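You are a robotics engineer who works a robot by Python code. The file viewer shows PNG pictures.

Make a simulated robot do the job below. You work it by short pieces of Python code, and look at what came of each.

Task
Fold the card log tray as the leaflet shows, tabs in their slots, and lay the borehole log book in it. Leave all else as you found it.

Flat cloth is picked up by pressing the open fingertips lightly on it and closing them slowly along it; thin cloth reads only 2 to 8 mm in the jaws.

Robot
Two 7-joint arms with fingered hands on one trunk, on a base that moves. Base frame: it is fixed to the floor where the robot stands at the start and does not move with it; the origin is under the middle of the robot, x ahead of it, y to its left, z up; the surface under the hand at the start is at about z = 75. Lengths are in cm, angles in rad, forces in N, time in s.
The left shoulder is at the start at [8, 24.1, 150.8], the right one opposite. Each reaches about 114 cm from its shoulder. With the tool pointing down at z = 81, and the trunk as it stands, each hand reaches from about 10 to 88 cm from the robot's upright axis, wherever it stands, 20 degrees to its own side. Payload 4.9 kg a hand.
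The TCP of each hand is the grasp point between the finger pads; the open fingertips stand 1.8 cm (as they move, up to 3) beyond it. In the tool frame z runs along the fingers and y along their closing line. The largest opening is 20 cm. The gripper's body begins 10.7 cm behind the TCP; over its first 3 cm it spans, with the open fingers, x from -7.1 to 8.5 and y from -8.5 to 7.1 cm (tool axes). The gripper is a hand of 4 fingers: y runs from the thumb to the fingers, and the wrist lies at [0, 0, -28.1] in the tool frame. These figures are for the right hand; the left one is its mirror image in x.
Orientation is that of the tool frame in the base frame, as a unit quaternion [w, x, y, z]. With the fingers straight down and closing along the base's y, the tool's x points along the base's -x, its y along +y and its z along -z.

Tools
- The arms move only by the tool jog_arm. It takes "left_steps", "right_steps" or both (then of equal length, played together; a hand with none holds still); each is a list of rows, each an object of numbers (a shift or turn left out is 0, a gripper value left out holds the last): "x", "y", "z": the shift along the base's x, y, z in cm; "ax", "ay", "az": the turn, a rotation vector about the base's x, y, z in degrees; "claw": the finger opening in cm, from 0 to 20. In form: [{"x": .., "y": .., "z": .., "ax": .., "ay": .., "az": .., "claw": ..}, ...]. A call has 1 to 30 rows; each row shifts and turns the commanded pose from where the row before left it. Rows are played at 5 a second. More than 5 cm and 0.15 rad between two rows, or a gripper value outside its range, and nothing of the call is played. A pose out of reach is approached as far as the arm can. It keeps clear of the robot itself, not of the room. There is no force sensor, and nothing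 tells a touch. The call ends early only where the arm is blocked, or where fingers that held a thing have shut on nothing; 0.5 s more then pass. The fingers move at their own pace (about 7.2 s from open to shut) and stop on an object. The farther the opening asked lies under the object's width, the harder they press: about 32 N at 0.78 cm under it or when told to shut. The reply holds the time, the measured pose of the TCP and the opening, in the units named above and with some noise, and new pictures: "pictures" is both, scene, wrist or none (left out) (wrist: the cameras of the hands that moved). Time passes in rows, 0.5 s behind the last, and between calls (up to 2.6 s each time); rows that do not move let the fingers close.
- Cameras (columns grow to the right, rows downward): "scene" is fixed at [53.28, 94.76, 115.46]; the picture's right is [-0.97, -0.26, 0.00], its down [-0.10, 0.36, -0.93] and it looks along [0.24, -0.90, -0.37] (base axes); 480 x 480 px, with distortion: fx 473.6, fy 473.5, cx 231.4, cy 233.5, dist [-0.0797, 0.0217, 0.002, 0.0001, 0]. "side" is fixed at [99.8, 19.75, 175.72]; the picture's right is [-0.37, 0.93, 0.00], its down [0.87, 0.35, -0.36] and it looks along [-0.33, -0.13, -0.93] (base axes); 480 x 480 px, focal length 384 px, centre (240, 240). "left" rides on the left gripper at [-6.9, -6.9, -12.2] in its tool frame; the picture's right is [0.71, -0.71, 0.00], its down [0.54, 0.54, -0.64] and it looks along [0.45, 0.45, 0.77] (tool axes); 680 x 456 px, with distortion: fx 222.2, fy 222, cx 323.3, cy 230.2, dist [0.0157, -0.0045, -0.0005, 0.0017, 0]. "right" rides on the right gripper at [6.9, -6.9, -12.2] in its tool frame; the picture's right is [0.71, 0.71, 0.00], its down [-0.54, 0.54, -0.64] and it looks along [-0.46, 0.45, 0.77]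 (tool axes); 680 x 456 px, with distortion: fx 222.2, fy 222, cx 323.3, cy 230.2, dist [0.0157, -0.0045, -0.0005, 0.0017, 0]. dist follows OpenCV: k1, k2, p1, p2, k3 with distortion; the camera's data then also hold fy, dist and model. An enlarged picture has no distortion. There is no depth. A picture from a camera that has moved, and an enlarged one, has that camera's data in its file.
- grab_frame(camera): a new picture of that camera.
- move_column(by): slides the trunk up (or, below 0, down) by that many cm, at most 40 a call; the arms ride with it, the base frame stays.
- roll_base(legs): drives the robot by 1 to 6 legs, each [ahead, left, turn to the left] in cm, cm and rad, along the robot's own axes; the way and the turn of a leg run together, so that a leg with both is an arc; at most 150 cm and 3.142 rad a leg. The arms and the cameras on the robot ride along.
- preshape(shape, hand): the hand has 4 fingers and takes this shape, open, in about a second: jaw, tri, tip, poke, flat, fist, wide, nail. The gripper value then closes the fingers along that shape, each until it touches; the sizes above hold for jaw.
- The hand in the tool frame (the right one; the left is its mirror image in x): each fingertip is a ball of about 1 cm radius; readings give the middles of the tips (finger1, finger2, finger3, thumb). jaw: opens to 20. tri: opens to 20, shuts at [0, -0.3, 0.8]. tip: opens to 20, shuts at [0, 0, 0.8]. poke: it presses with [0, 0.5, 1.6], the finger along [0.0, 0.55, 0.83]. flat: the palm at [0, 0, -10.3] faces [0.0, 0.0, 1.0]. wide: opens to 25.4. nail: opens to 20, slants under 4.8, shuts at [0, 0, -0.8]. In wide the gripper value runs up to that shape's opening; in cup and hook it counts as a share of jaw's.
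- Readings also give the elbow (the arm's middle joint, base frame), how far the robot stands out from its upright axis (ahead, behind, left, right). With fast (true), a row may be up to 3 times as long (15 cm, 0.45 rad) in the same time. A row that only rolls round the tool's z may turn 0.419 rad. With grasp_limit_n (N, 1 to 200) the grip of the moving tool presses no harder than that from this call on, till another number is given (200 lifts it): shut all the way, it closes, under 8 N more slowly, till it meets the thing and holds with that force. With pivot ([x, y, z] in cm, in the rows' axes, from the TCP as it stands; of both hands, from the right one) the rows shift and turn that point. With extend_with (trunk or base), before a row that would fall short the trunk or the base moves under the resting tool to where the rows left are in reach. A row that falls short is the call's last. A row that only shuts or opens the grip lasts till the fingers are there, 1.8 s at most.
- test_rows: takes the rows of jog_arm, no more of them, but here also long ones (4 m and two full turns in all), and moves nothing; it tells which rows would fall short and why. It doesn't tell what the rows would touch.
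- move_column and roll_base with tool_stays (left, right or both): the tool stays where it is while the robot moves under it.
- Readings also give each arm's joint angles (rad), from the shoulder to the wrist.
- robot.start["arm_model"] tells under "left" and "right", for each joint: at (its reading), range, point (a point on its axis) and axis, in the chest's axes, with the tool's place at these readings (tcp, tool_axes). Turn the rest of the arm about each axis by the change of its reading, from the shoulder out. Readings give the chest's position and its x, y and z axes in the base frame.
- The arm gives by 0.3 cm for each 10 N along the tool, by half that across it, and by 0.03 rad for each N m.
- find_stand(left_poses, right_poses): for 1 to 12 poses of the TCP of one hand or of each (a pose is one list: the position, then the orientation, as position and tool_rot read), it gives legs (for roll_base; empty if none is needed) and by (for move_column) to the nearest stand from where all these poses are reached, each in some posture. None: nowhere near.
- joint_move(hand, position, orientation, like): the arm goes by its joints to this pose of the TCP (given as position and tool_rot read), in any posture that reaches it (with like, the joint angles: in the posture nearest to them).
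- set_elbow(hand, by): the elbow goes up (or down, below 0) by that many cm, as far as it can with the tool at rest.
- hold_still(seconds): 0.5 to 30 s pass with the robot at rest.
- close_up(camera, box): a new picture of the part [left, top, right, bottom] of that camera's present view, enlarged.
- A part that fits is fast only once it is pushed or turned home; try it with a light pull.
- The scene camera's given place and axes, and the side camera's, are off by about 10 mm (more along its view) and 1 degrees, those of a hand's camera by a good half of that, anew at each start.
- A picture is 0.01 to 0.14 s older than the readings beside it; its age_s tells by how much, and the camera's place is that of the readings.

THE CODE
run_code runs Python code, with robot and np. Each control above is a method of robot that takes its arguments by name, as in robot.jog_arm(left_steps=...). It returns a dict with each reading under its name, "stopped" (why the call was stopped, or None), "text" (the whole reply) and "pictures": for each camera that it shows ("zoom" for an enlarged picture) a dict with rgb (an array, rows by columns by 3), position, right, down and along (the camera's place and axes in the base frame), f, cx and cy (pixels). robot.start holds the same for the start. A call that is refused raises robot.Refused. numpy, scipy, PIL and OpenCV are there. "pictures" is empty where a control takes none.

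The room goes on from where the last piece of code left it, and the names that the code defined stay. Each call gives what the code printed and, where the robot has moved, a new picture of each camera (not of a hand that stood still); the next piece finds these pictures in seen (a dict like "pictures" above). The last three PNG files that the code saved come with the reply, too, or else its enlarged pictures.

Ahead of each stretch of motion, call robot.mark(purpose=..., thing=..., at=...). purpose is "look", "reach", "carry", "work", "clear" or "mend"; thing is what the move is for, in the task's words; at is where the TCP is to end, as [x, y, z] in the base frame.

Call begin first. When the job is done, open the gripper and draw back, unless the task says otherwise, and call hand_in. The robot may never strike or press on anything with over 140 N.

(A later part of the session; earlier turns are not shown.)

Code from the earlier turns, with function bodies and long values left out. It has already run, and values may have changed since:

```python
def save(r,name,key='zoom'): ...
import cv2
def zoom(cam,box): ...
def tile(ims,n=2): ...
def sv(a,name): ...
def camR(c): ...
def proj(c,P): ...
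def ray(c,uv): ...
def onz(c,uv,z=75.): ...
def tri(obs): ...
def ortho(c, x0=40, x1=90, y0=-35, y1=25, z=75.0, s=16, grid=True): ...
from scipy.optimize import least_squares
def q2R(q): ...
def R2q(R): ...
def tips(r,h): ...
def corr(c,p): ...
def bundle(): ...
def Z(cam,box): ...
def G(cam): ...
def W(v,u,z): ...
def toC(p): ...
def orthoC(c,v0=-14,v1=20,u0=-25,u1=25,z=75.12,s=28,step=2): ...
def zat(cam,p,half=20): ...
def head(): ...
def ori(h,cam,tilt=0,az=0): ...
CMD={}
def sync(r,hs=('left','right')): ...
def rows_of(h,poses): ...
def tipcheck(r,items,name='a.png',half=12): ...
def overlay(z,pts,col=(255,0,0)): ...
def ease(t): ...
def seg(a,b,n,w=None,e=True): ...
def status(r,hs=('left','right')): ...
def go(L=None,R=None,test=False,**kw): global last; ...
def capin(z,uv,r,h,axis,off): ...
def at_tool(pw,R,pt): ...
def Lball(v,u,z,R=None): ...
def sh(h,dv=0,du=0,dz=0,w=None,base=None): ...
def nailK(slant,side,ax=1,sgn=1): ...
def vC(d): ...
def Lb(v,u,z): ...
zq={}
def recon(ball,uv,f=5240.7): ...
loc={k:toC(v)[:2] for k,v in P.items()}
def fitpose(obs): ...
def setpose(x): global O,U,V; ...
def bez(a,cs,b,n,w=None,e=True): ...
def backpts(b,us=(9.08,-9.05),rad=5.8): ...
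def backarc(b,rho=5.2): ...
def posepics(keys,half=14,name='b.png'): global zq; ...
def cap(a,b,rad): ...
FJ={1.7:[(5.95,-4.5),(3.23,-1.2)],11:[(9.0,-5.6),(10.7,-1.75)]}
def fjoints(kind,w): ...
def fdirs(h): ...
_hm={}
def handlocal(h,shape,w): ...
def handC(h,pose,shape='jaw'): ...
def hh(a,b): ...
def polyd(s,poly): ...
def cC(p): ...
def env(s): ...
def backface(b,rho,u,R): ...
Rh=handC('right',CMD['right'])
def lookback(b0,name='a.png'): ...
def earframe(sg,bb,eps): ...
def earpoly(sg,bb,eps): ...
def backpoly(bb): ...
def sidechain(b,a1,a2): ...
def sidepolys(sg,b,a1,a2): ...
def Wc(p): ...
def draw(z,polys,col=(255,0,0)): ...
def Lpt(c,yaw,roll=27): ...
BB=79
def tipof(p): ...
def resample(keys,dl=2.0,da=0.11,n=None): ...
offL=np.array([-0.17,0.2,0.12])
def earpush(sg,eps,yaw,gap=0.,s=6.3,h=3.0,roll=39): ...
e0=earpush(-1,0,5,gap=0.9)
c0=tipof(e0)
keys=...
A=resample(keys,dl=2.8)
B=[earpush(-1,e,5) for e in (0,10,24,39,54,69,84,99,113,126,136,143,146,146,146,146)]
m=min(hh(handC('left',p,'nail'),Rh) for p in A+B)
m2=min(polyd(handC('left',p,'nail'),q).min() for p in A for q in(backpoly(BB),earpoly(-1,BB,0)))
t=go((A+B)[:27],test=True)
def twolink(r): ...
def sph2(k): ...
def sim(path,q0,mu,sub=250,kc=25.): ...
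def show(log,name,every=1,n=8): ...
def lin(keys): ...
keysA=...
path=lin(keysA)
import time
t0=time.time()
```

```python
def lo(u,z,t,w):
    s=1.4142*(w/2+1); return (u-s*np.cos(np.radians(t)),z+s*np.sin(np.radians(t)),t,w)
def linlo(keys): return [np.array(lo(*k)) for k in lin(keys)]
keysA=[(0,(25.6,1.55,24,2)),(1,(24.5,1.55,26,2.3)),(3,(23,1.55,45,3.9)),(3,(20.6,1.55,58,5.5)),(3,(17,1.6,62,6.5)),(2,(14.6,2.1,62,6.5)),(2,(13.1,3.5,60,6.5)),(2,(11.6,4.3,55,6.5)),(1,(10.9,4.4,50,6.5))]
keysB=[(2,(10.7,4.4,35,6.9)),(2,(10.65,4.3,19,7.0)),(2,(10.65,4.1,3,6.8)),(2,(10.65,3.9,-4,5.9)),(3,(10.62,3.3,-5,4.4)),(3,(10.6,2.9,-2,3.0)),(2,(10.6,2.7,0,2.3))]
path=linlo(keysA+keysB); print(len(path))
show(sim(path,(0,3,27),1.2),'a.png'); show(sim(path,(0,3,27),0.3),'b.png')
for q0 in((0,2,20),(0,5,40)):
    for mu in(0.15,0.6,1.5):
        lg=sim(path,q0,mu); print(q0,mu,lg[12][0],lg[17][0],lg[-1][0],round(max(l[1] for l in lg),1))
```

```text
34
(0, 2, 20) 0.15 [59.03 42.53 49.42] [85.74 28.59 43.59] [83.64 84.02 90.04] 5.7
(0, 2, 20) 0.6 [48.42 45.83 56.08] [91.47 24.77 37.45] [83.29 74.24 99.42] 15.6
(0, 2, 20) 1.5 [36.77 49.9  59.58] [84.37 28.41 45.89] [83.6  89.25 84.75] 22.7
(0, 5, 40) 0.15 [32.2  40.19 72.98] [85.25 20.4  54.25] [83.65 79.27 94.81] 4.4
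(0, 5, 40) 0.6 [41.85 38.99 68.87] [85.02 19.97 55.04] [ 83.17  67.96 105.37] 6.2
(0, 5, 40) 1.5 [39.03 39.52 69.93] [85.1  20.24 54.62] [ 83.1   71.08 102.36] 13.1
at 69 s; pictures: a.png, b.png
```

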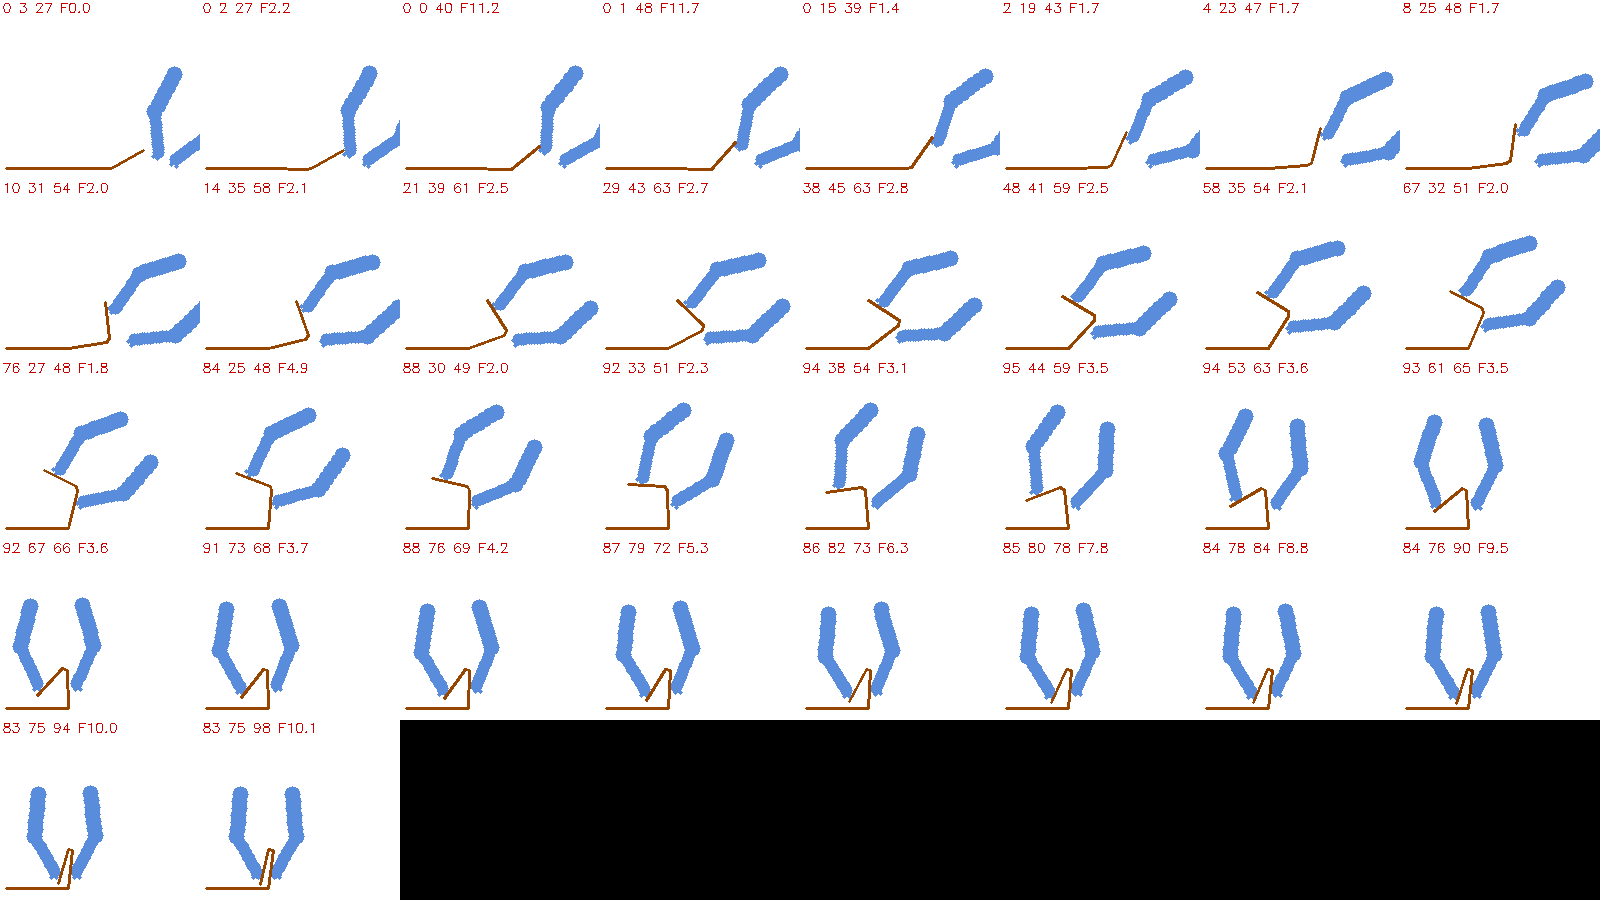

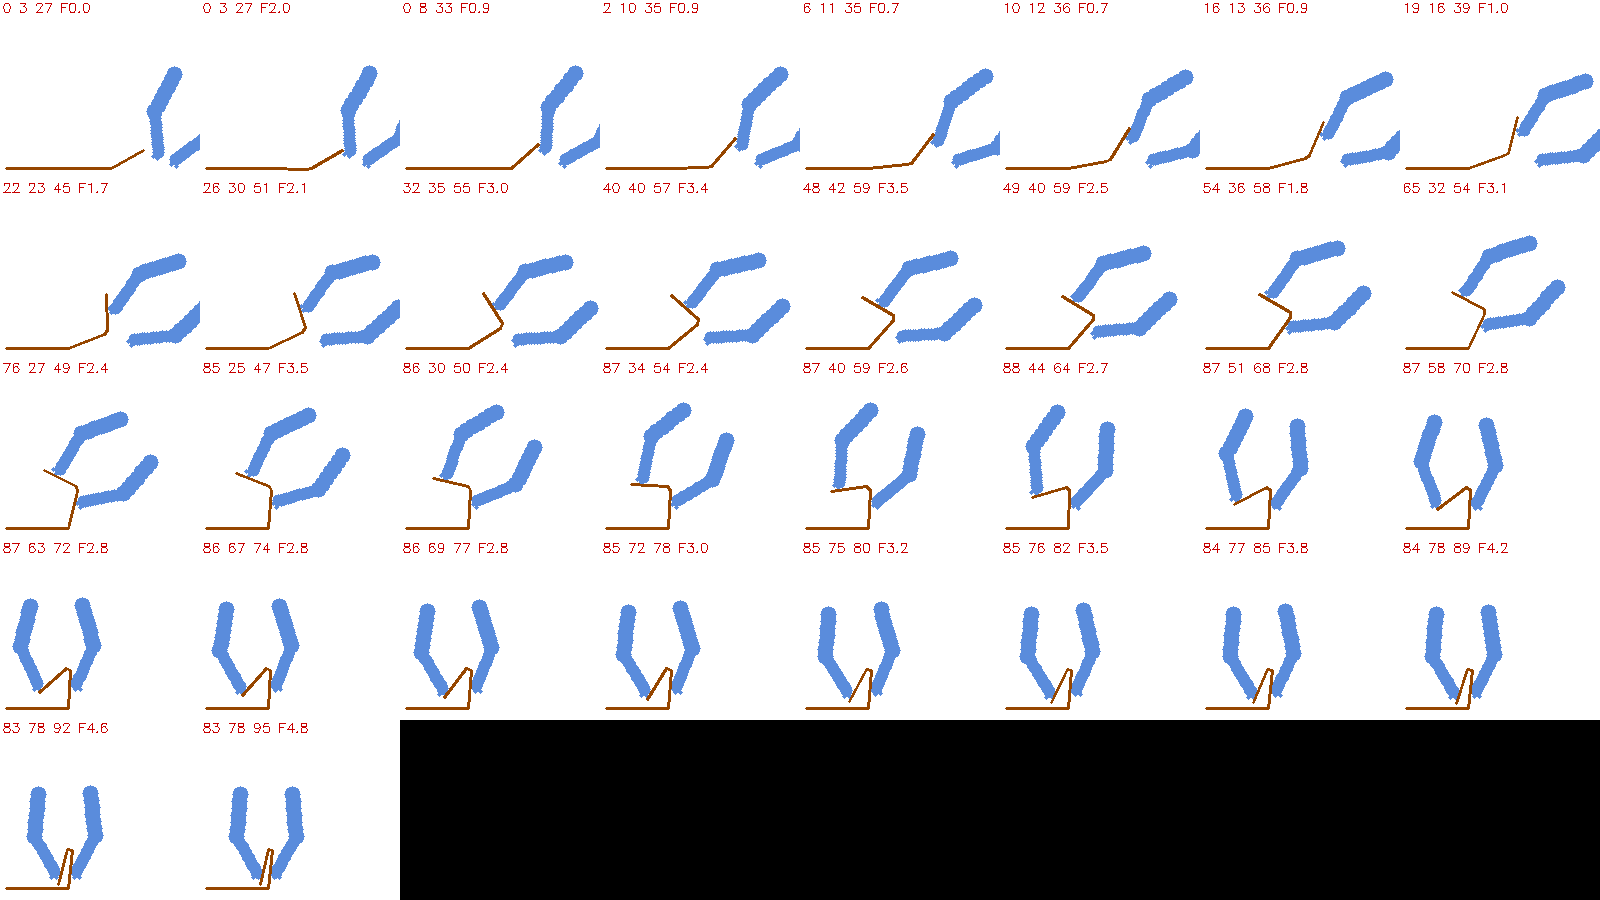

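```python
OFF={'left':np.array([-0.15,0.18,0.1]),'right':np.array([-0.06,0.08,0.24])}
def sidepose(h,k,vc=1.5,cam=None):
    # k = (u,z of outer/lower tip pair, tilt, opening)
    sg=1 if h=='left' else -1; cam=(180 if h=='left' else CAMR) if cam is None else cam
    _,c=sph2(lo(*k)); return (Wc(np.array([vc,sg*c[0],c[1]])-OFF[h]),ori(h,cam,k[2],90*sg),float(k[3]))
ks=lin(keysA+keysB); lg=sim(linlo(keysA+keysB),(0,3,30),0.6)
for v_,u_,az in((-5,0,205),(-6,-3,205),(-6,-4,205),(-6.5,-3.5,205)):
    Rh2=handC('right',(Wc((v_,u_,2.95)),CMD['right'][1],1.5))
    print(v_,u_,[min(hh(handC('left',sidepose('left',k,vc)),Rh2) for k in ks) for vc in(0,1.5)],round(min(polyd(Rh2,sidepolys(1,*l[0])[2]).min() for l in lg),1),env(Rh2))
RN=ori('left',170,41,125); print([vC(RN@nailK(38,s,1,-1)) for s in(1,-1)])
print(cC(CMD['right'][0]))
mid=(Wc((1,22,16)),ori('left',185,25,115),4.7)
keys=[tuple(CMD['left']),Lpt((4.8,-6.6,5.8),5,39),Lpt((4.8,-7,9.5),5,38),Lpt((7,12,13),-10,33),mid]
A=resample(keys,dl=3.3)
Rh2=handC('right',(Wc((-6,-3.5,3.5)),CMD['right'][1],1.5))
for p in A:
    H=handC('left',p,'nail'); print(cC(p[0]),hh(H,Rh),hh(H,Rh2),env(H),[round(float(polyd(H,q).min()),1) for q in(backpoly(BB),earpoly(1,76,74),earpoly(-1,76,76))])
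go(A+[(Wc((-2,21.5,2.7)),RN,1.5)]+[sidepose('left',ks[i]) for i in(0,7,12,17,23,33)],test=True)
```

```text
-5 0 [(-0.67, 0, 0), (0.61, 0, 0)] -0.4 {'leaf': 23.4, 'book': 4.3, 'table': 0.26}
-6 -3 [(0.77, 0, 0), (2.0, 0, 0)] 2.3 {'leaf': 25.6, 'book': 2.2, 'table': 0.26}
-6 -4 [(1.36, 0, 0), (2.5, 0, 0)] 3.2 {'leaf': 26.0, 'book': 2.0, 'table': 0.26}
-6.5 -3.5 [(1.43, 0, 0), (2.64, 0, 0)] 2.8 {'leaf': 26.2, 'book': 1.8, 'table': 0.26}
[array([-0.21, -0.92, -1.01]), array([ 0.93, -0.11, -1.01])]
[-4.67 -0.01  2.15]
[  6.51 -18.39  12.97] (6.98, 2, 1) (7.79, 3, 4) {'leaf': 18.3, 'book': 16.1, 'table': 3.73} [4.4, 14.9, 2.9]
[  6.06 -19.15  14.66] (6.77, 2, 1) (7.47, 2, 1) {'leaf': 19.3, 'book': 17.0, 'table': 5.47} [5.1, 15.8, 2.5]
[  6.13 -19.53  17.29] (6.9, 2, 1) (7.72, 2, 1) {'leaf': 20.0, 'book': 19.1, 'table': 8.26} [5.9, 16.4, 3.1]
[  6.1  -18.84  18.04] (7.26, 2, 1) (8.24, 2, 1) {'leaf': 19.7, 'book': 19.8, 'table': 9.16} [6.1, 15.6, 4.3]
[  6.01 -16.55  18.67] (7.66, 2, 1) (9.22, 3, 4) {'leaf': 18.7, 'book': 20.7, 'table': 9.98} [6.2, 13.5, 6.7]
[  5.83 -12.89  19.17] (8.99, 2, 1) (8.58, 3, 4) {'leaf': 16.9, 'book': 21.7, 'table': 10.68} [6.5, 10.3, 10.2]
[ 5.58 -8.41 19.53] (8.6, 3, 4) (8.89, 3, 4) {'leaf': 15.5, 'book': 22.7, 'table': 11.24} [6.7, 7.1, 12.4]
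[ 5.26 -3.85 19.72] (8.6, 3, 4) (9.78, 3, 4) {'leaf': 14.4, 'book': 24.0, 'table': 11.65} [6.9, 5.3, 14.1]
[ 4.87 -0.03 19.75] (9.22, 3, 4) (11.25, 3, 4) {'leaf': 14.2, 'book': 25.6, 'table': 12.0} [7.8, 5.8, 16.1]
[ 4.42  3.45 19.62] (10.5, 3, 4) (11.92, 3, 0) {'leaf': 14.9, 'book': 27.1, 'table': 12.48} [9.8, 8.1, 18.1]
[ 3.93  6.85 19.33] (11.76, 3, 0) (12.31, 0, 4) {'leaf': 16.2, 'book': 28.0, 'table': 12.88} [12.3, 10.8, 20.3]
[ 3.41 10.09 18.89] (10.6, 0, 4) (11.1, 0, 4) {'leaf': 17.6, 'book': 27.3, 'table': 13.18} [13.9, 11.3, 21.4]
[ 2.87 13.12 18.35] (9.46, 0, 4) (10.71, 0, 4) {'leaf': 18.9, 'book': 27.0, 'table': 13.4} [14.1, 11.1, 22.4]
[ 2.34 15.88 17.75] (9.02, 0, 4) (10.78, 0, 4) {'leaf': 20.2, 'book': 27.0, 'table': 13.52} [14.8, 11.7, 23.7]
[ 1.83 18.32 17.12] (9.15, 0, 4) (11.55, 0, 4) {'leaf': 21.5, 'book': 27.4, 'table': 13.58} [15.6, 12.2, 25.1]
[ 1.38 20.38 16.52] (9.82, 0, 4) (12.36, 0, 0) {'leaf': 22.6, 'book': 28.0, 'table': 13.58} [16.5, 12.7, 26.5]
[ 1. 22. 16.] (10.46, 0, 4) (13.1, 0, 0) {'leaf': 23.5, 'book': 28.6, 'table': 13.55} [17.1, 13.2, 27.8]
every row is in reach
left
at 69 s; pictures: scene, side
```

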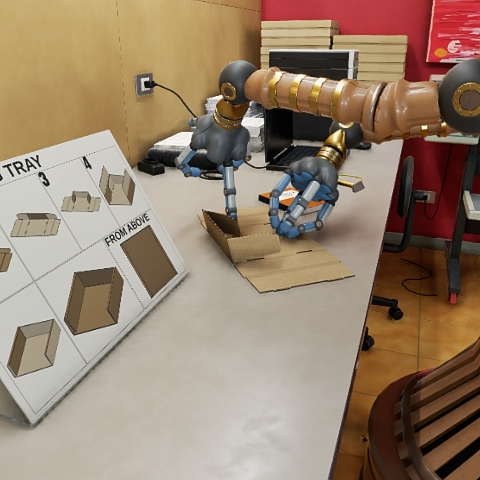

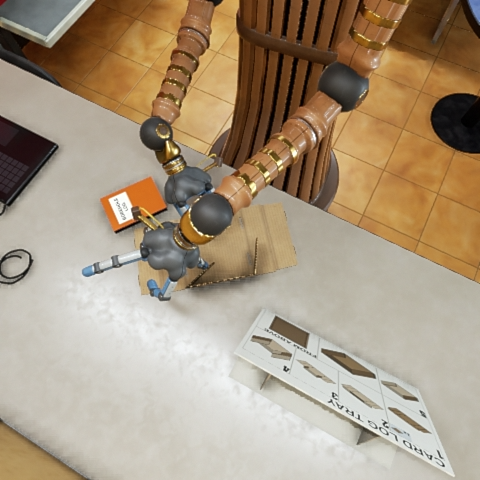

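```python
Rp=[tuple(CMD['right'])]*5+bez(CMD['right'],[sh('right',0,0,2.3)[0],sh('right',-1,-3.3,2.3)[0]],sh('right',-1,-3.3,-0.05),12)
robot.mark(purpose="reach",thing="left side wall of the card log tray",at=Wc((-2,21.5,2.7)).tolist())
r=go(A,Rp)
if not r['stopped']:
    r=robot.preshape(shape='jaw',hand='left'); CMD['left'][2]=20.; status(r,['left'])
polys=[earpoly(1,76,74),earpoly(-1,76,76),backpoly(76)]+sidepolys(1,0,0,0)+sidepolys(-1,0,0,0)
sv(tile([draw(Z('scene',[170,150,360,340]),polys),draw(Z('side',[125,175,305,355]),polys)]),'a.png')
posepics((('scene','LB'),('scene','LF'),('side','RF'),('side','RB'),('side','LB'),('side','sLB')))
```

```text
t 73.5 stopped: None
left card [ 0.74 22.09 90.99] err vuz [-0.26  0.09  0.14] rot err [-0.13  0.41  0.2 ] w 4.77
   tips tool [[-14.69, 0.04, -1.3], [-0.02, 3.3, -0.82], [14.35, 0.07, -1.09], [0.06, -3.32, -0.83]] 
   tips card [[-9.09, 11.8, 20.01], [3.01, 20.53, 18.13], [10.01, 32.99, 14.54], [-1.8, 24.33, 15.63]] 
   q [-0.18, -0.384, 0.152, 2.262, 0.267, -1.501, -0.045] elbow [7.58, 26.98, 107.75]
right card [-5.56 -3.07 77.58] err vuz [0.1  0.24 0.63] rot err [-0.07 -0.24  0.19] w 1.56
   tips tool [[1.68, -0.03, 0.84], [0.03, 1.76, 0.82], [-1.5, 0.11, 0.75], [-0.04, -1.46, 0.71]] 
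   tips card [[-4.8, -1.38, 3.08], [-3.74, -3.57, 3.18], [-5.14, -4.13, 1.5], [-6.1, -2.21, 1.46]] 
   q [0.063, -0.222, -0.044, 1.634, 0.843, -1.045, -0.541] elbow [14.83, -23.46, 106.13]
left card [ 0.77 22.1  90.97] err vuz [-0.23  0.1   0.12] rot err [-0.13  0.41  0.2 ] w 19.24
   tips tool [[-11.06, 0.0, 0.81], [0.0, 10.81, 0.87], [10.9, -0.01, 0.77], [0.04, -10.88, 0.8]] 
   tips card [[-6.34, 13.69, 17.4], [8.86, 15.67, 19.4], [8.04, 29.8, 13.43], [-7.06, 27.96, 11.29]] 
   q [-0.178, -0.384, 0.152, 2.26, 0.269, -1.501, -0.045] elbow [7.78, 26.72, 107.74]
scene LB [[240.07 242.41]]
scene LF [[243.12 254.16]]
side RF [[239.94 247.17]]
side RB [[245.86 253.81]]
side LB [[254.54 247.53]]
side sLB [[240.04 252.7 ]]
at 74 s; pictures: scene, right, left, side, a.png, b.png
```

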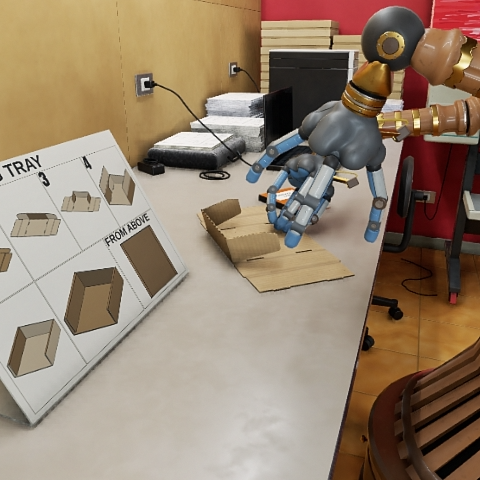

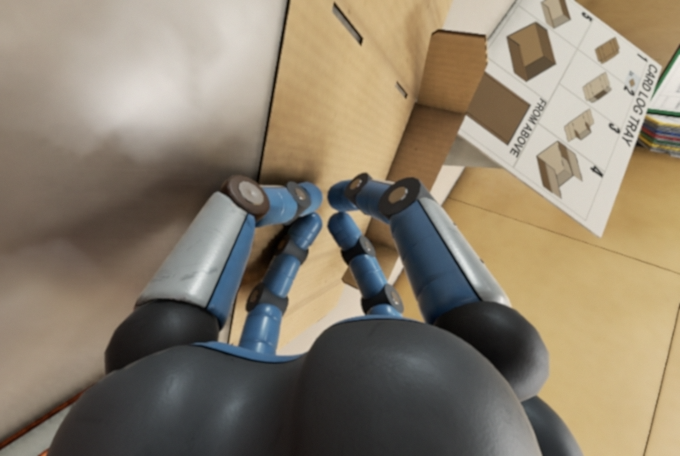

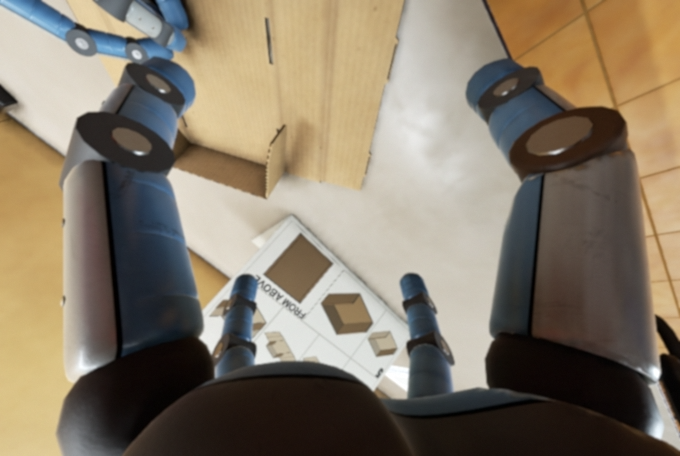

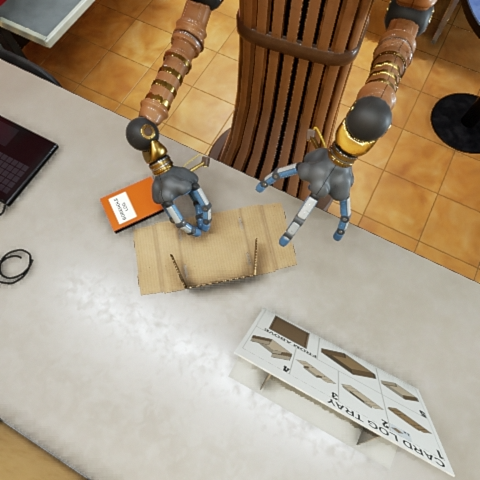

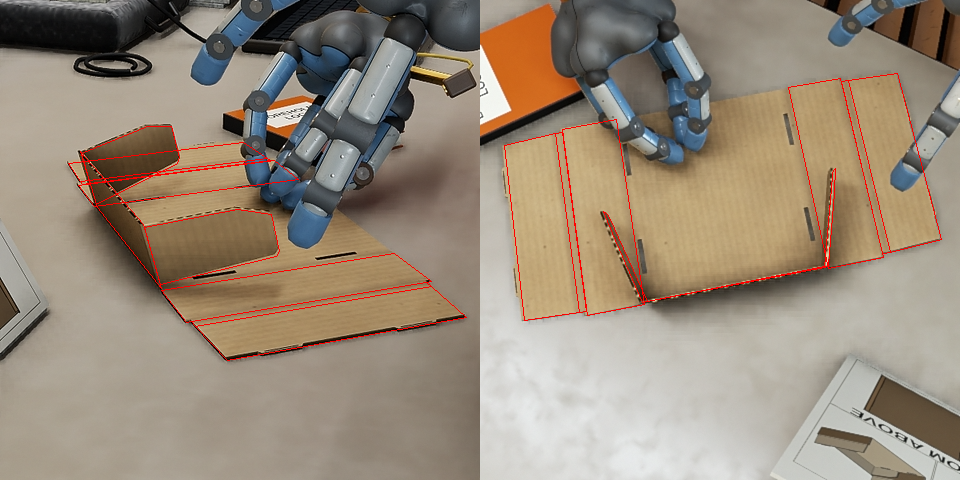

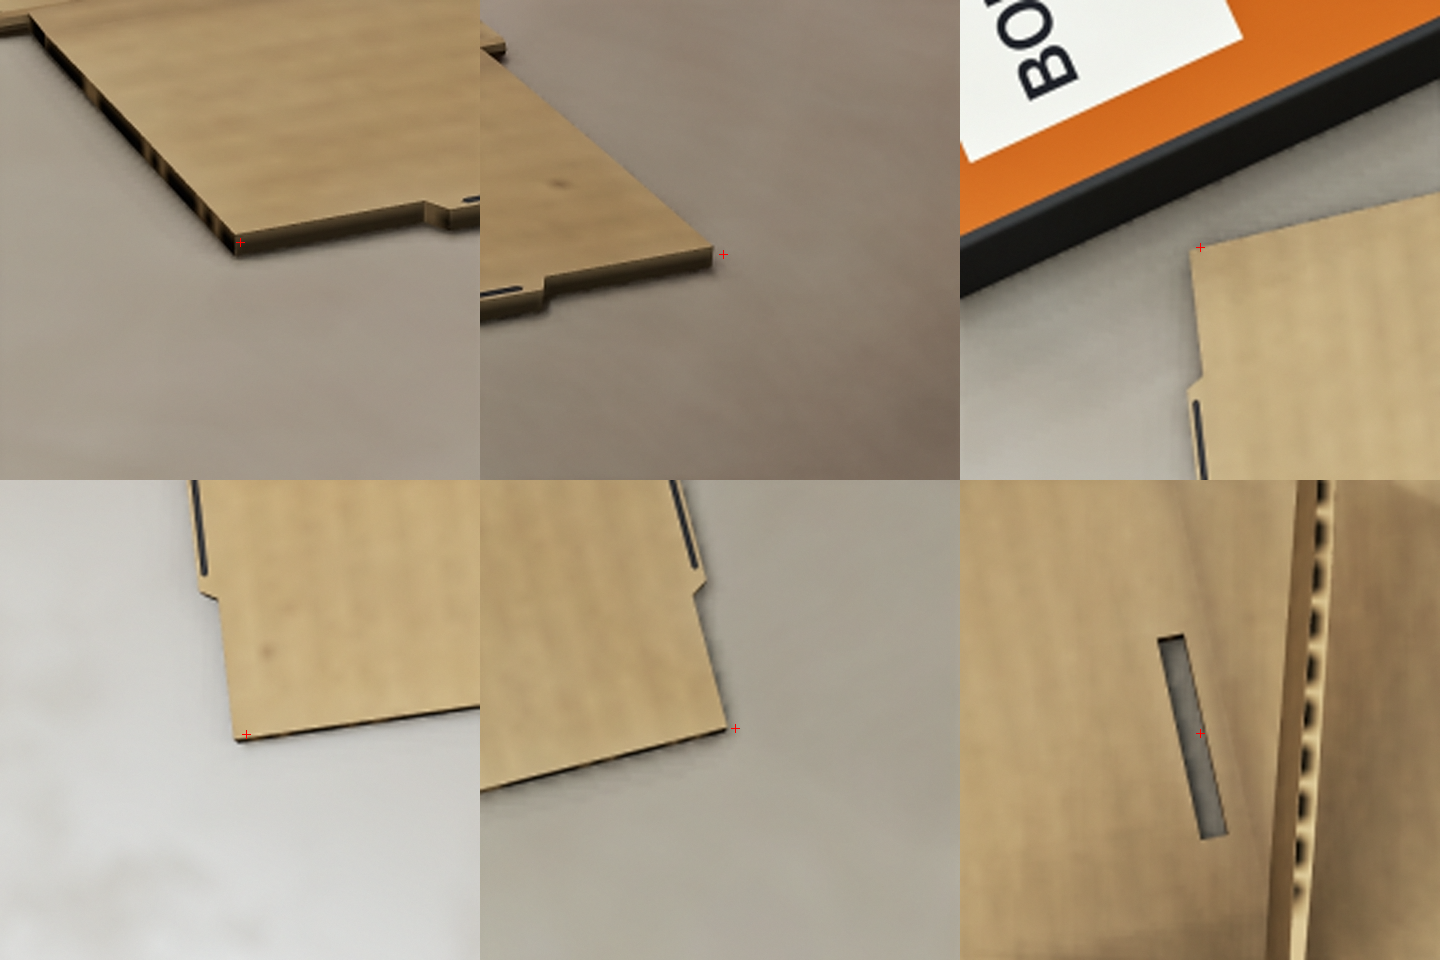

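```python
obs={('scene','LB'):(235,235),('scene','LF'):(233,246),('side','RF'):(229,250),('side','RB'):(235,259),('side','LB'):(247,247),('side','sLB'):(232.5,256.5)}
x=fitpose([(zq[k],loc[k[1]],uv) for k,uv in obs.items()]); setpose(x)
OFF['left']=np.array([-0.2,0.12,0.12])
TH=np.array([0,-1.7,0.8])
def NB(u,z,v=-2): return (at_tool(Wc(np.array([v,u,z])-OFF['left']),RN,TH),RN,1.5)
A=seg(CMD['left'],NB(23.1,3.0),30)
robot.mark(purpose="reach",thing="left side wall of the card log tray",at=NB(22.8,1)[0].tolist())
r=go(A)
if not r['stopped']:
    r=go([NB(23.05,2.4),NB(22.95,1.7),NB(22.85,1.2),NB(22.75,0.95),NB(22.6,0.9)])
zz3=tipcheck(r,[('scene','left',3),('side','left',3)],half=16)
sv(overlay(zat('left',tips(r,'left')[3],50),[Wc((v,21.43,.27)) for v in range(-3,4)]),'b.png')
```

```text
shift [ 0.02 -0.18] turn 0.06931603985121854 res [-0.11  0.82  1.9   1.62  0.48  1.73  1.14 -0.3  -2.    2.31 -2.13 -1.15]
t 80.8 stopped: None
left card [-1.64 22.47 79.68] err vuz [-0.27  0.12  0.23] rot err [0.06 0.21 0.33] w 1.53
   tips tool [[-1.68, 0.04, 0.8], [0.04, 1.7, 0.83], [1.67, 0.01, 0.76], [0.02, -1.67, 0.85]] 
   tips card [[-2.69, 21.05, 4.25], [-0.55, 21.0, 5.31], [0.02, 23.03, 4.26], [-2.03, 23.07, 3.1]] 
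   q [-0.258, -0.602, 0.119, 2.007, 0.305, -0.723, -0.358] elbow [-0.5, 29.84, 111.5]
t 82.4 stopped: None
left card [-1.59 22.18 77.61] err vuz [-0.22  0.32  0.26] rot err [0.06 0.21 0.33] w 1.45
   tips tool [[-1.68, 0.04, 0.8], [0.04, 1.7, 0.83], [1.67, 0.01, 0.76], [-0.03, -1.68, 0.81]] 
   tips card [[-2.64, 20.76, 2.18], [-0.5, 20.71, 3.24], [0.07, 22.73, 2.19], [-2.04, 22.77, 1.05]] 
   q [-0.262, -0.581, 0.112, 1.944, 0.305, -0.681, -0.365] elbow [0.21, 30.03, 111.13]
scene left 3 [251.93 246.7 ] 82.7
side left 3 [240.84 240.43] 53.3
at 82 s; pictures: scene, left, side, a.png, b.png
```

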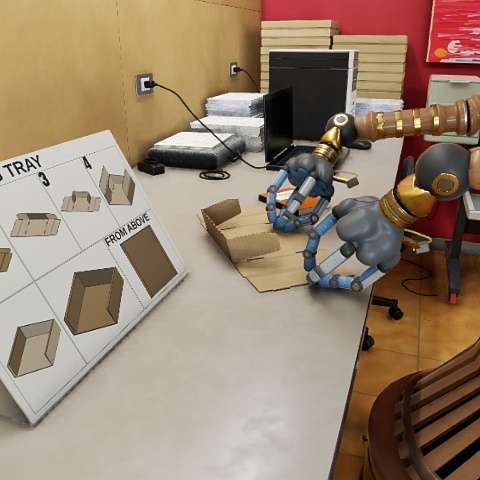

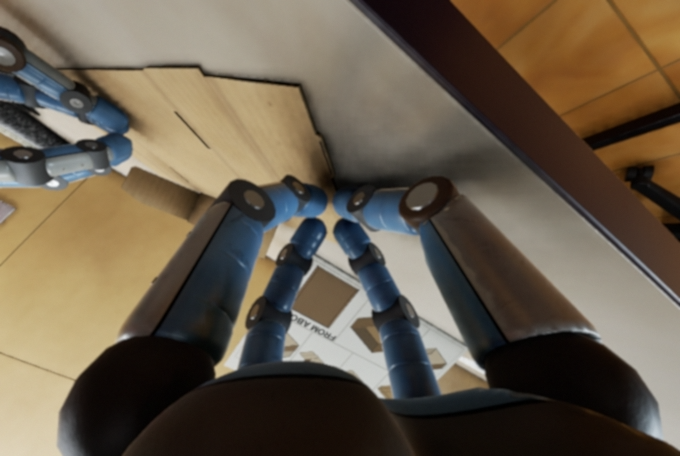

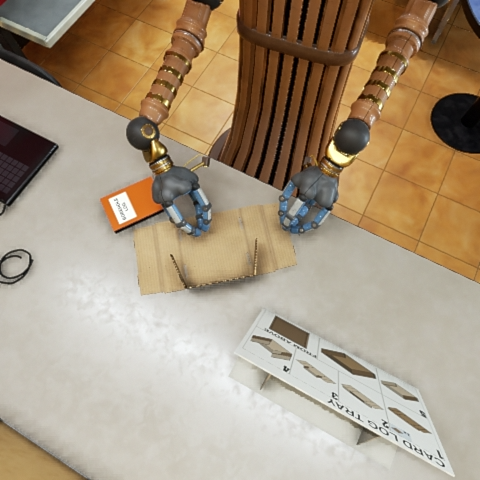

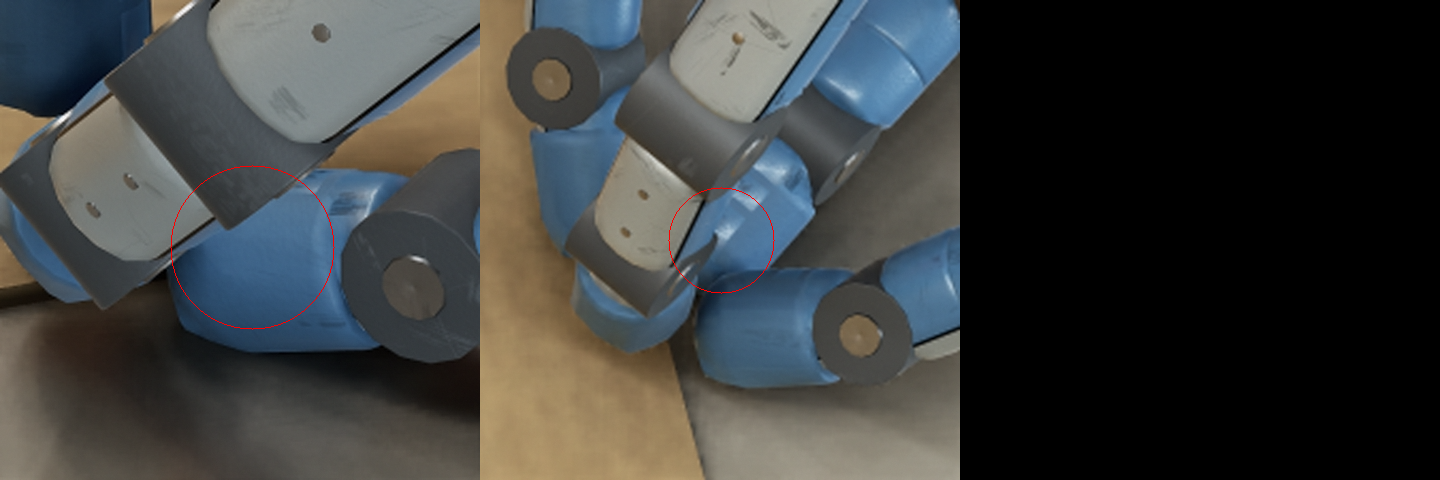

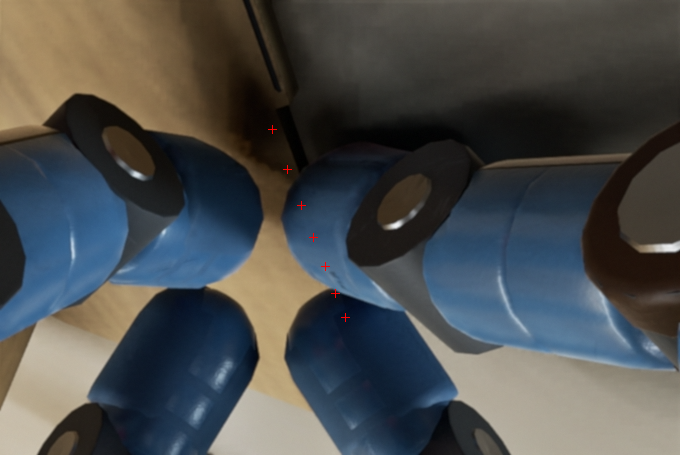

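```python
def flaparc(b,rho): return NB(15.95+rho*np.cos(np.radians(b))+0.92,0.17+rho*np.sin(np.radians(b))+1.01)
Lp=[NB(22.3,0.88),NB(22.0,0.88),NB(21.72,0.88),NB(21.68,1.0)]+[flaparc(*a) for a in ((4,4.8),(13,4.78),(24,4.75),(36,4.75),(48,4.8),(60,4.85),(72,4.9),(82,4.95),(87,5.0))]
robot.mark(purpose="work",thing="left side wall of the card log tray",at=Lp[-1][0].tolist())
r=go(Lp,[sh('right',0,0,-0.1)])
def lookside(sg,q,name='a.png',hand='right',bb=76,eps=74):
    polys=sidepolys(sg,*q)+[earpoly(sg,bb,eps)]; ch=sidechain(*q); c=np.mean(ch,0)
    sv(tile([draw(zat('scene',Wc((0,sg*c[0],c[1])),65),polys),draw(zat('side',Wc((0,sg*c[0],c[1])),50),polys),draw(G(hand),polys)[:,100:580]],3),name)
lookside(1,(0,3,85))
```

```text
t 85.5 stopped: None
left card [-1.58 16.62 82.78] err vuz [-0.22  0.23  0.16] rot err [0.06 0.21 0.33] w 1.49
   tips tool [[-1.68, 0.04, 0.8], [0.04, 1.7, 0.83], [1.67, 0.01, 0.76], [-0.03, -1.75, 0.77]] 
   tips card [[-2.63, 15.2, 7.35], [-0.49, 15.15, 8.41], [0.07, 17.17, 7.36], [-2.08, 17.27, 6.2]] 
   q [-0.204, -0.522, -0.002, 2.046, 0.162, -0.826, -0.246] elbow [2.2, 28.01, 110.04]
right card [-5.59 -3.31 77.91] err vuz [ 0.1  -0.18  1.06] rot err [-0.31 -0.7  -0.06] w 1.48
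   tips tool [[1.68, -0.03, 0.84], [0.03, 1.76, 0.82], [-1.86, 0.04, 0.85], [0.02, -1.66, 0.85]] 
   tips card [[-4.82, -1.63, 3.4], [-3.78, -3.82, 3.52], [-5.19, -4.62, 1.55], [-6.16, -2.28, 1.61]] 
   q [0.065, -0.223, -0.044, 1.641, 0.84, -1.04, -0.543] elbow [14.79, -23.4, 106.35]
at 85 s; pictures: scene, left, side, a.png
```

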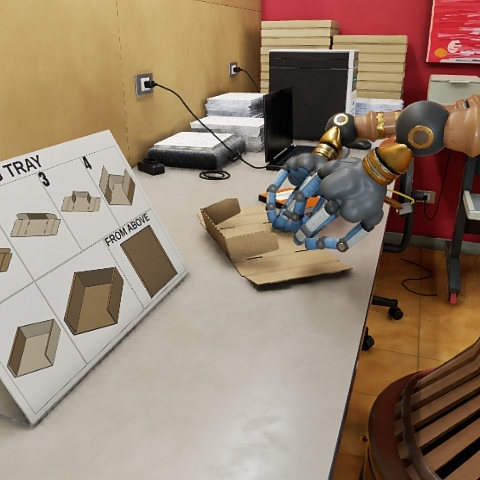

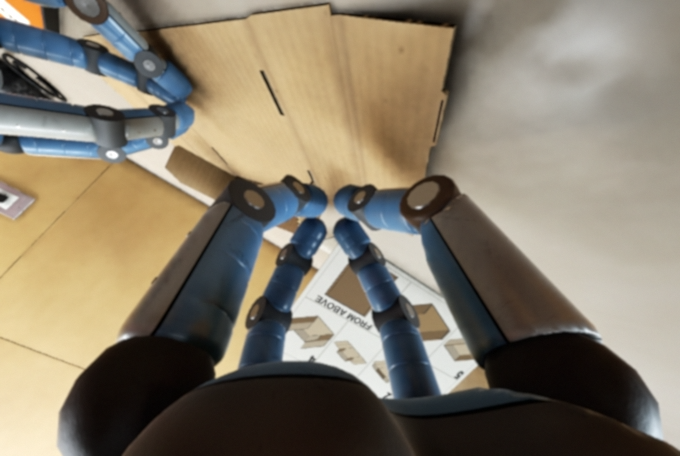

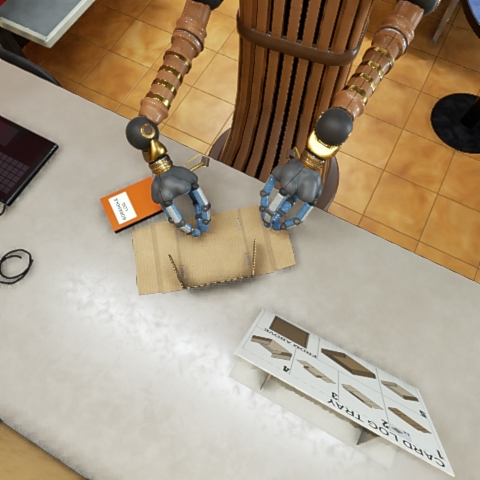

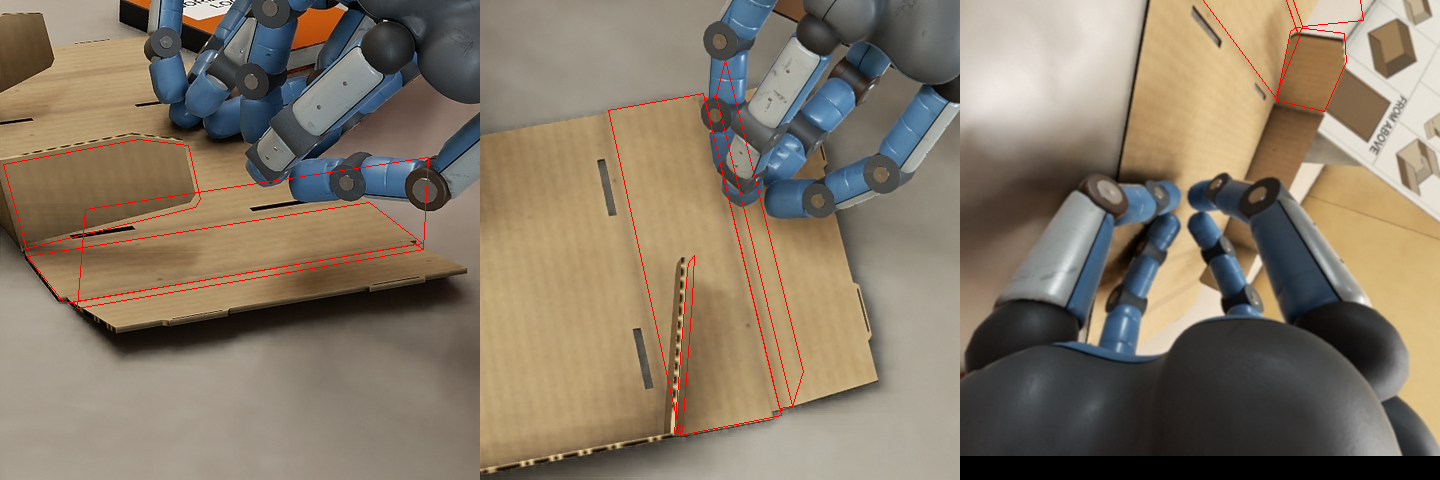

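```python
posepics((('scene','LB'),('scene','LF'),('side','RF'),('side','RB'),('side','sLF'),('side','sLB')))
```

```text
scene LB [[249.59 250.52]]
scene LF [[249.6  247.62]]
side RF [[245.48 251.73]]
side RB [[252.14 242.7 ]]
side sLF [[251.41 248.81]]
side sLB [[246.37 255.35]]
at 85 s; pictures: b.png
```

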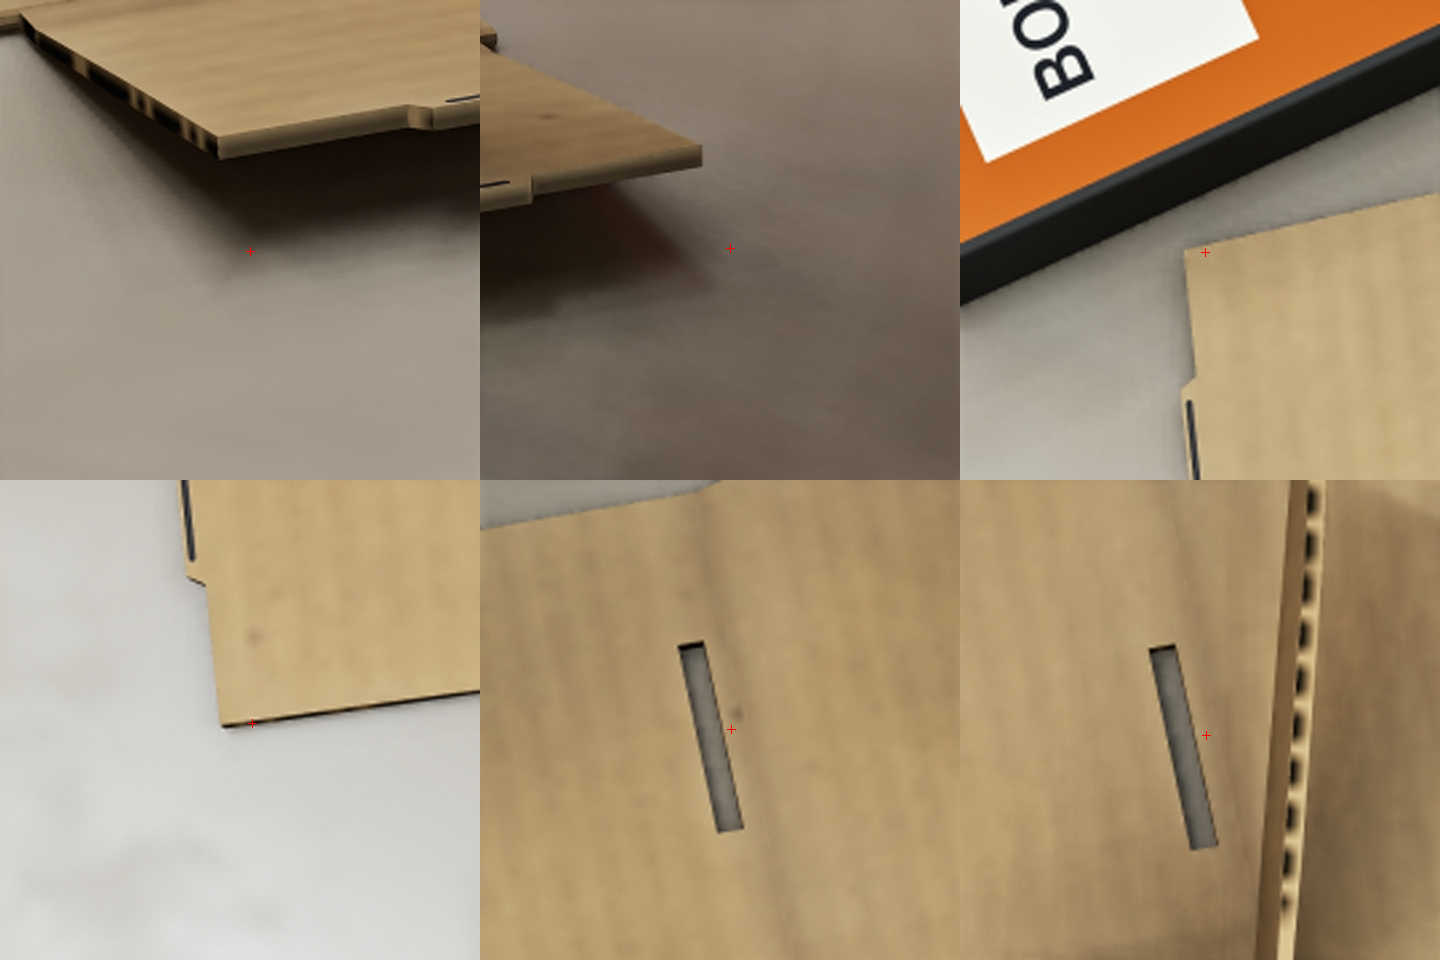

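```python
obs={('side','RF'):(224,251),('side','RB'):(222,245),('side','sLF'):(230.7,256.5),('side','sLB'):(223.2,267.5)}
x=fitpose([(zq[k],loc[k[1]],uv) for k,uv in obs.items()]); setpose(x)
def flapfit(sg,obs):
    def res(a):
        a=np.radians(a[0]); return np.concatenate([proj(z,Wc((v,sg*(15.95+5.48*np.cos(a)-.14*np.sin(a)),.13+5.48*np.sin(a)+.14*np.cos(a))))[0]-uv for z,v,uv in obs])
    s=least_squares(res,[10.]); print('flap',s.x,s.fun); return s.x[0]
th0=flapfit(1,[(zq['scene','LB'],9.58,(218,138)),(zq['scene','LF'],-9.58,(222,145))])
TH=np.array([0,-2.47,0.8]); OFF['left']=np.array([-0.23,0.17,0.18])
def NB(u,z,v=-1.,w=3.): return (at_tool(Wc(np.array([v,u,z])-OFF['left']),RN,TH),RN,w)
def ballarc(b,rho):
    b=np.radians(b); return NB(15.95+rho*np.cos(b)+.15*np.sin(b)+0.98,0.17+rho*np.sin(b)-.15*np.cos(b)-0.2)
A=bez(CMD['left'],[NB(23,5.5)[0]],NB(23.1,1.2),9)
B=[NB(22.8,1.08),NB(22.4,1.06),NB(22.1,1.08)]+[ballarc(*a) for a in((19,5.25),(28,5.22),(40,5.2),(54,5.15),(68,5.05),(82,4.95),(93,4.85),(99,4.8),(100,4.8))]
robot.mark(purpose="mend",thing="left side wall of the card log tray",at=B[-1][0].tolist())
r=go(A+B)
lookside(1,(0,45,55))
```

```text
shift [ 0.05 -0.42] turn -0.3404233155639369 res [ 0.4   0.82  0.87 -0.89  0.28  1.77 -1.56 -1.34]
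flap [12.8] [-0.5  -0.59  0.52  0.64]
t 90.2 stopped: None
left card [-0.35 15.37 81.94] err vuz [-0.36  0.39  0.32] rot err [ 0.2  -0.01  0.31] w 3.02
   tips tool [[-2.54, 0.06, 0.79], [0.0, 2.48, 0.77], [2.51, -0.05, 0.83], [-0.02, -2.28, 0.71]] 
   tips card [[-2.09, 13.44, 6.52], [1.03, 13.43, 8.13], [1.98, 16.42, 6.44], [-1.1, 16.39, 5.06]] 
   q [-0.206, -0.469, -0.007, 1.998, 0.15, -0.829, -0.237] elbow [4.65, 27.16, 108.92]
at 90 s; pictures: scene, left, side, a.png
```

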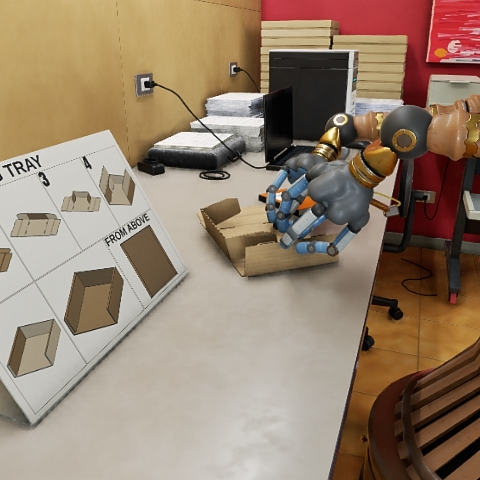

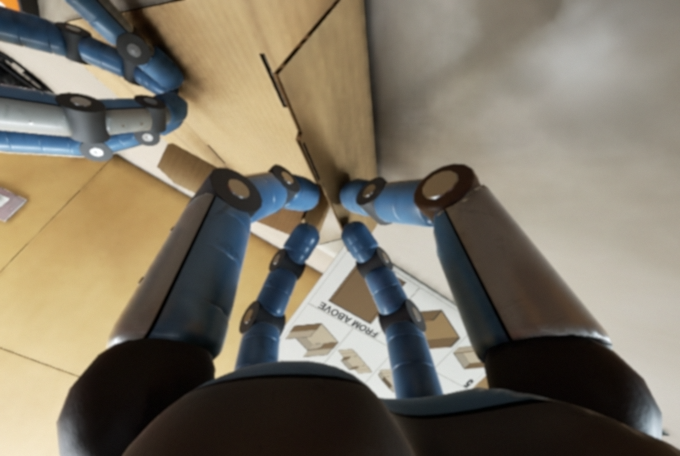

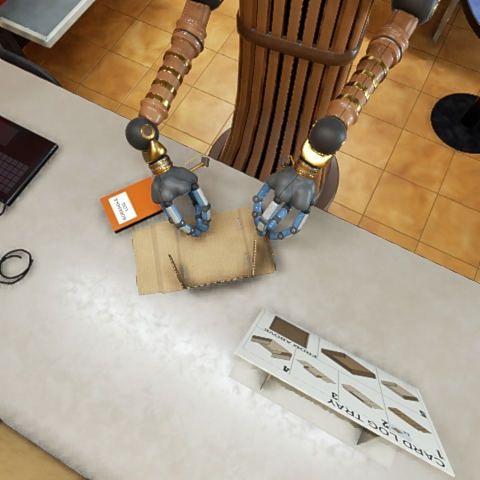

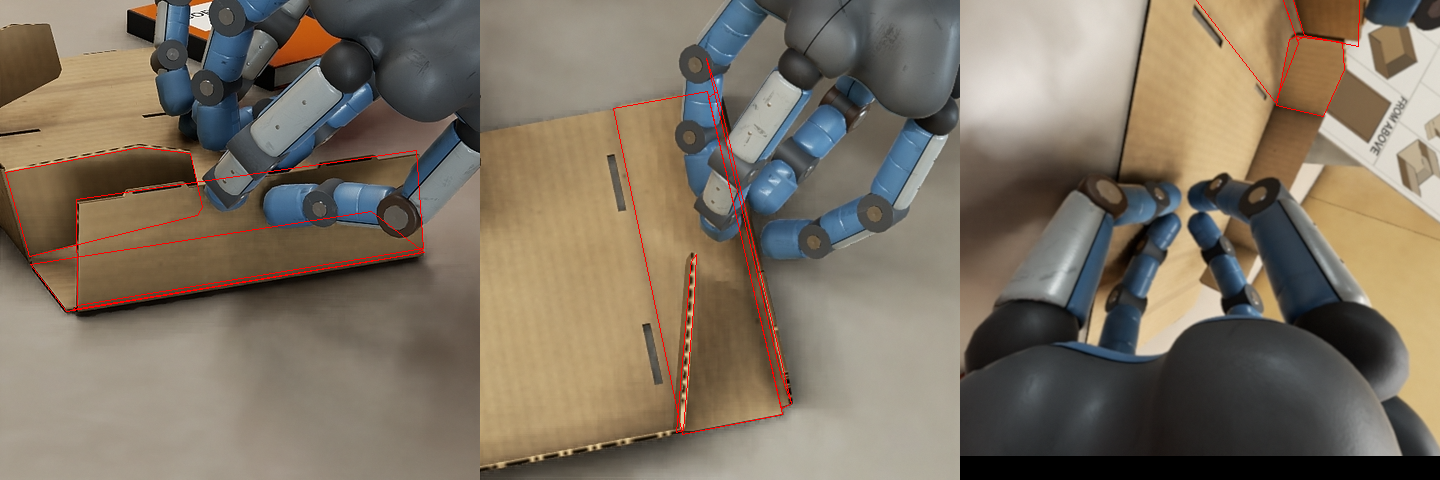

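```python
k0=(25.6,1.6,28,3.)
keys=[tuple(CMD['left']),ballarc(75,5.0),ballarc(50,5.3),NB(24.3,3.0,-0.5),sidepose('left',k0)]
A=resample(keys,dl=1.3,da=0.1); print(len(A))
robot.mark(purpose="reach",thing="left side wall of the card log tray",at=A[-1][0].tolist())
r=go(A)
lookside(1,(0,3,37))
def endview(sg,q,cam,v,half,name=None):
    ch=sidechain(*q); c=np.mean(ch,0); z=zat(cam,Wc((v,sg*c[0],c[1])),half); return draw(z,sidepolys(sg,*q))
sv(tile([endview(1,(0,3,37),'scene',10,24),endview(1,(0,3,37),'left',-10,90)]),'b.png')
```

```text
13
t 93.3 stopped: None
left card [ 1.44 24.32 78.05] err vuz [-0.29  0.07  0.24] rot err [0.09 0.18 0.04] w 2.94
   tips tool [[-2.54, 0.06, 0.79], [0.0, 2.48, 0.77], [2.47, 0.02, 0.79], [0.07, -2.36, 0.81]] 
   tips card [[-0.31, 22.32, 3.36], [3.19, 22.41, 3.33], [3.2, 25.48, 1.69], [-0.18, 25.46, 1.68]] 
   q [-0.286, -0.342, 0.361, 1.883, 0.553, -1.335, -0.333] elbow [10.12, 28.53, 107.05]
Traceback (most recent call last):
  File "code45", line 8, in endview
    ch=sidechain(*q); c=np.mean(ch,0); z=zat(cam,Wc((v,sg*c[0],c[1])),half); return draw(z,sidepolys(sg,*q))
                                         ~~~^^^^^^^^^^^^^^^^^^^^^^^^^^^^^^^
  File "code8", line 4, in zat
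    return Z(cam,[int(u-half),int(v-half),int(u-half)+2*half,int(v-half)+2*half])
  File "code7", line 1, in Z
    def Z(cam,box): return corr(zoom(cam,box),CC[cam])
                                ~~~~^^^^^^^^^
  File "code2", line 3, in zoom
    return robot.close_up(camera=cam,box=box)['pictures']['zoom']
           ~~~~~~~~~~~~~~^^^^^^^^^^^^^^^^^^^^
Refused: -90 is not a number from 0 to 456
at 93 s; pictures: scene, left, side, a.png
```

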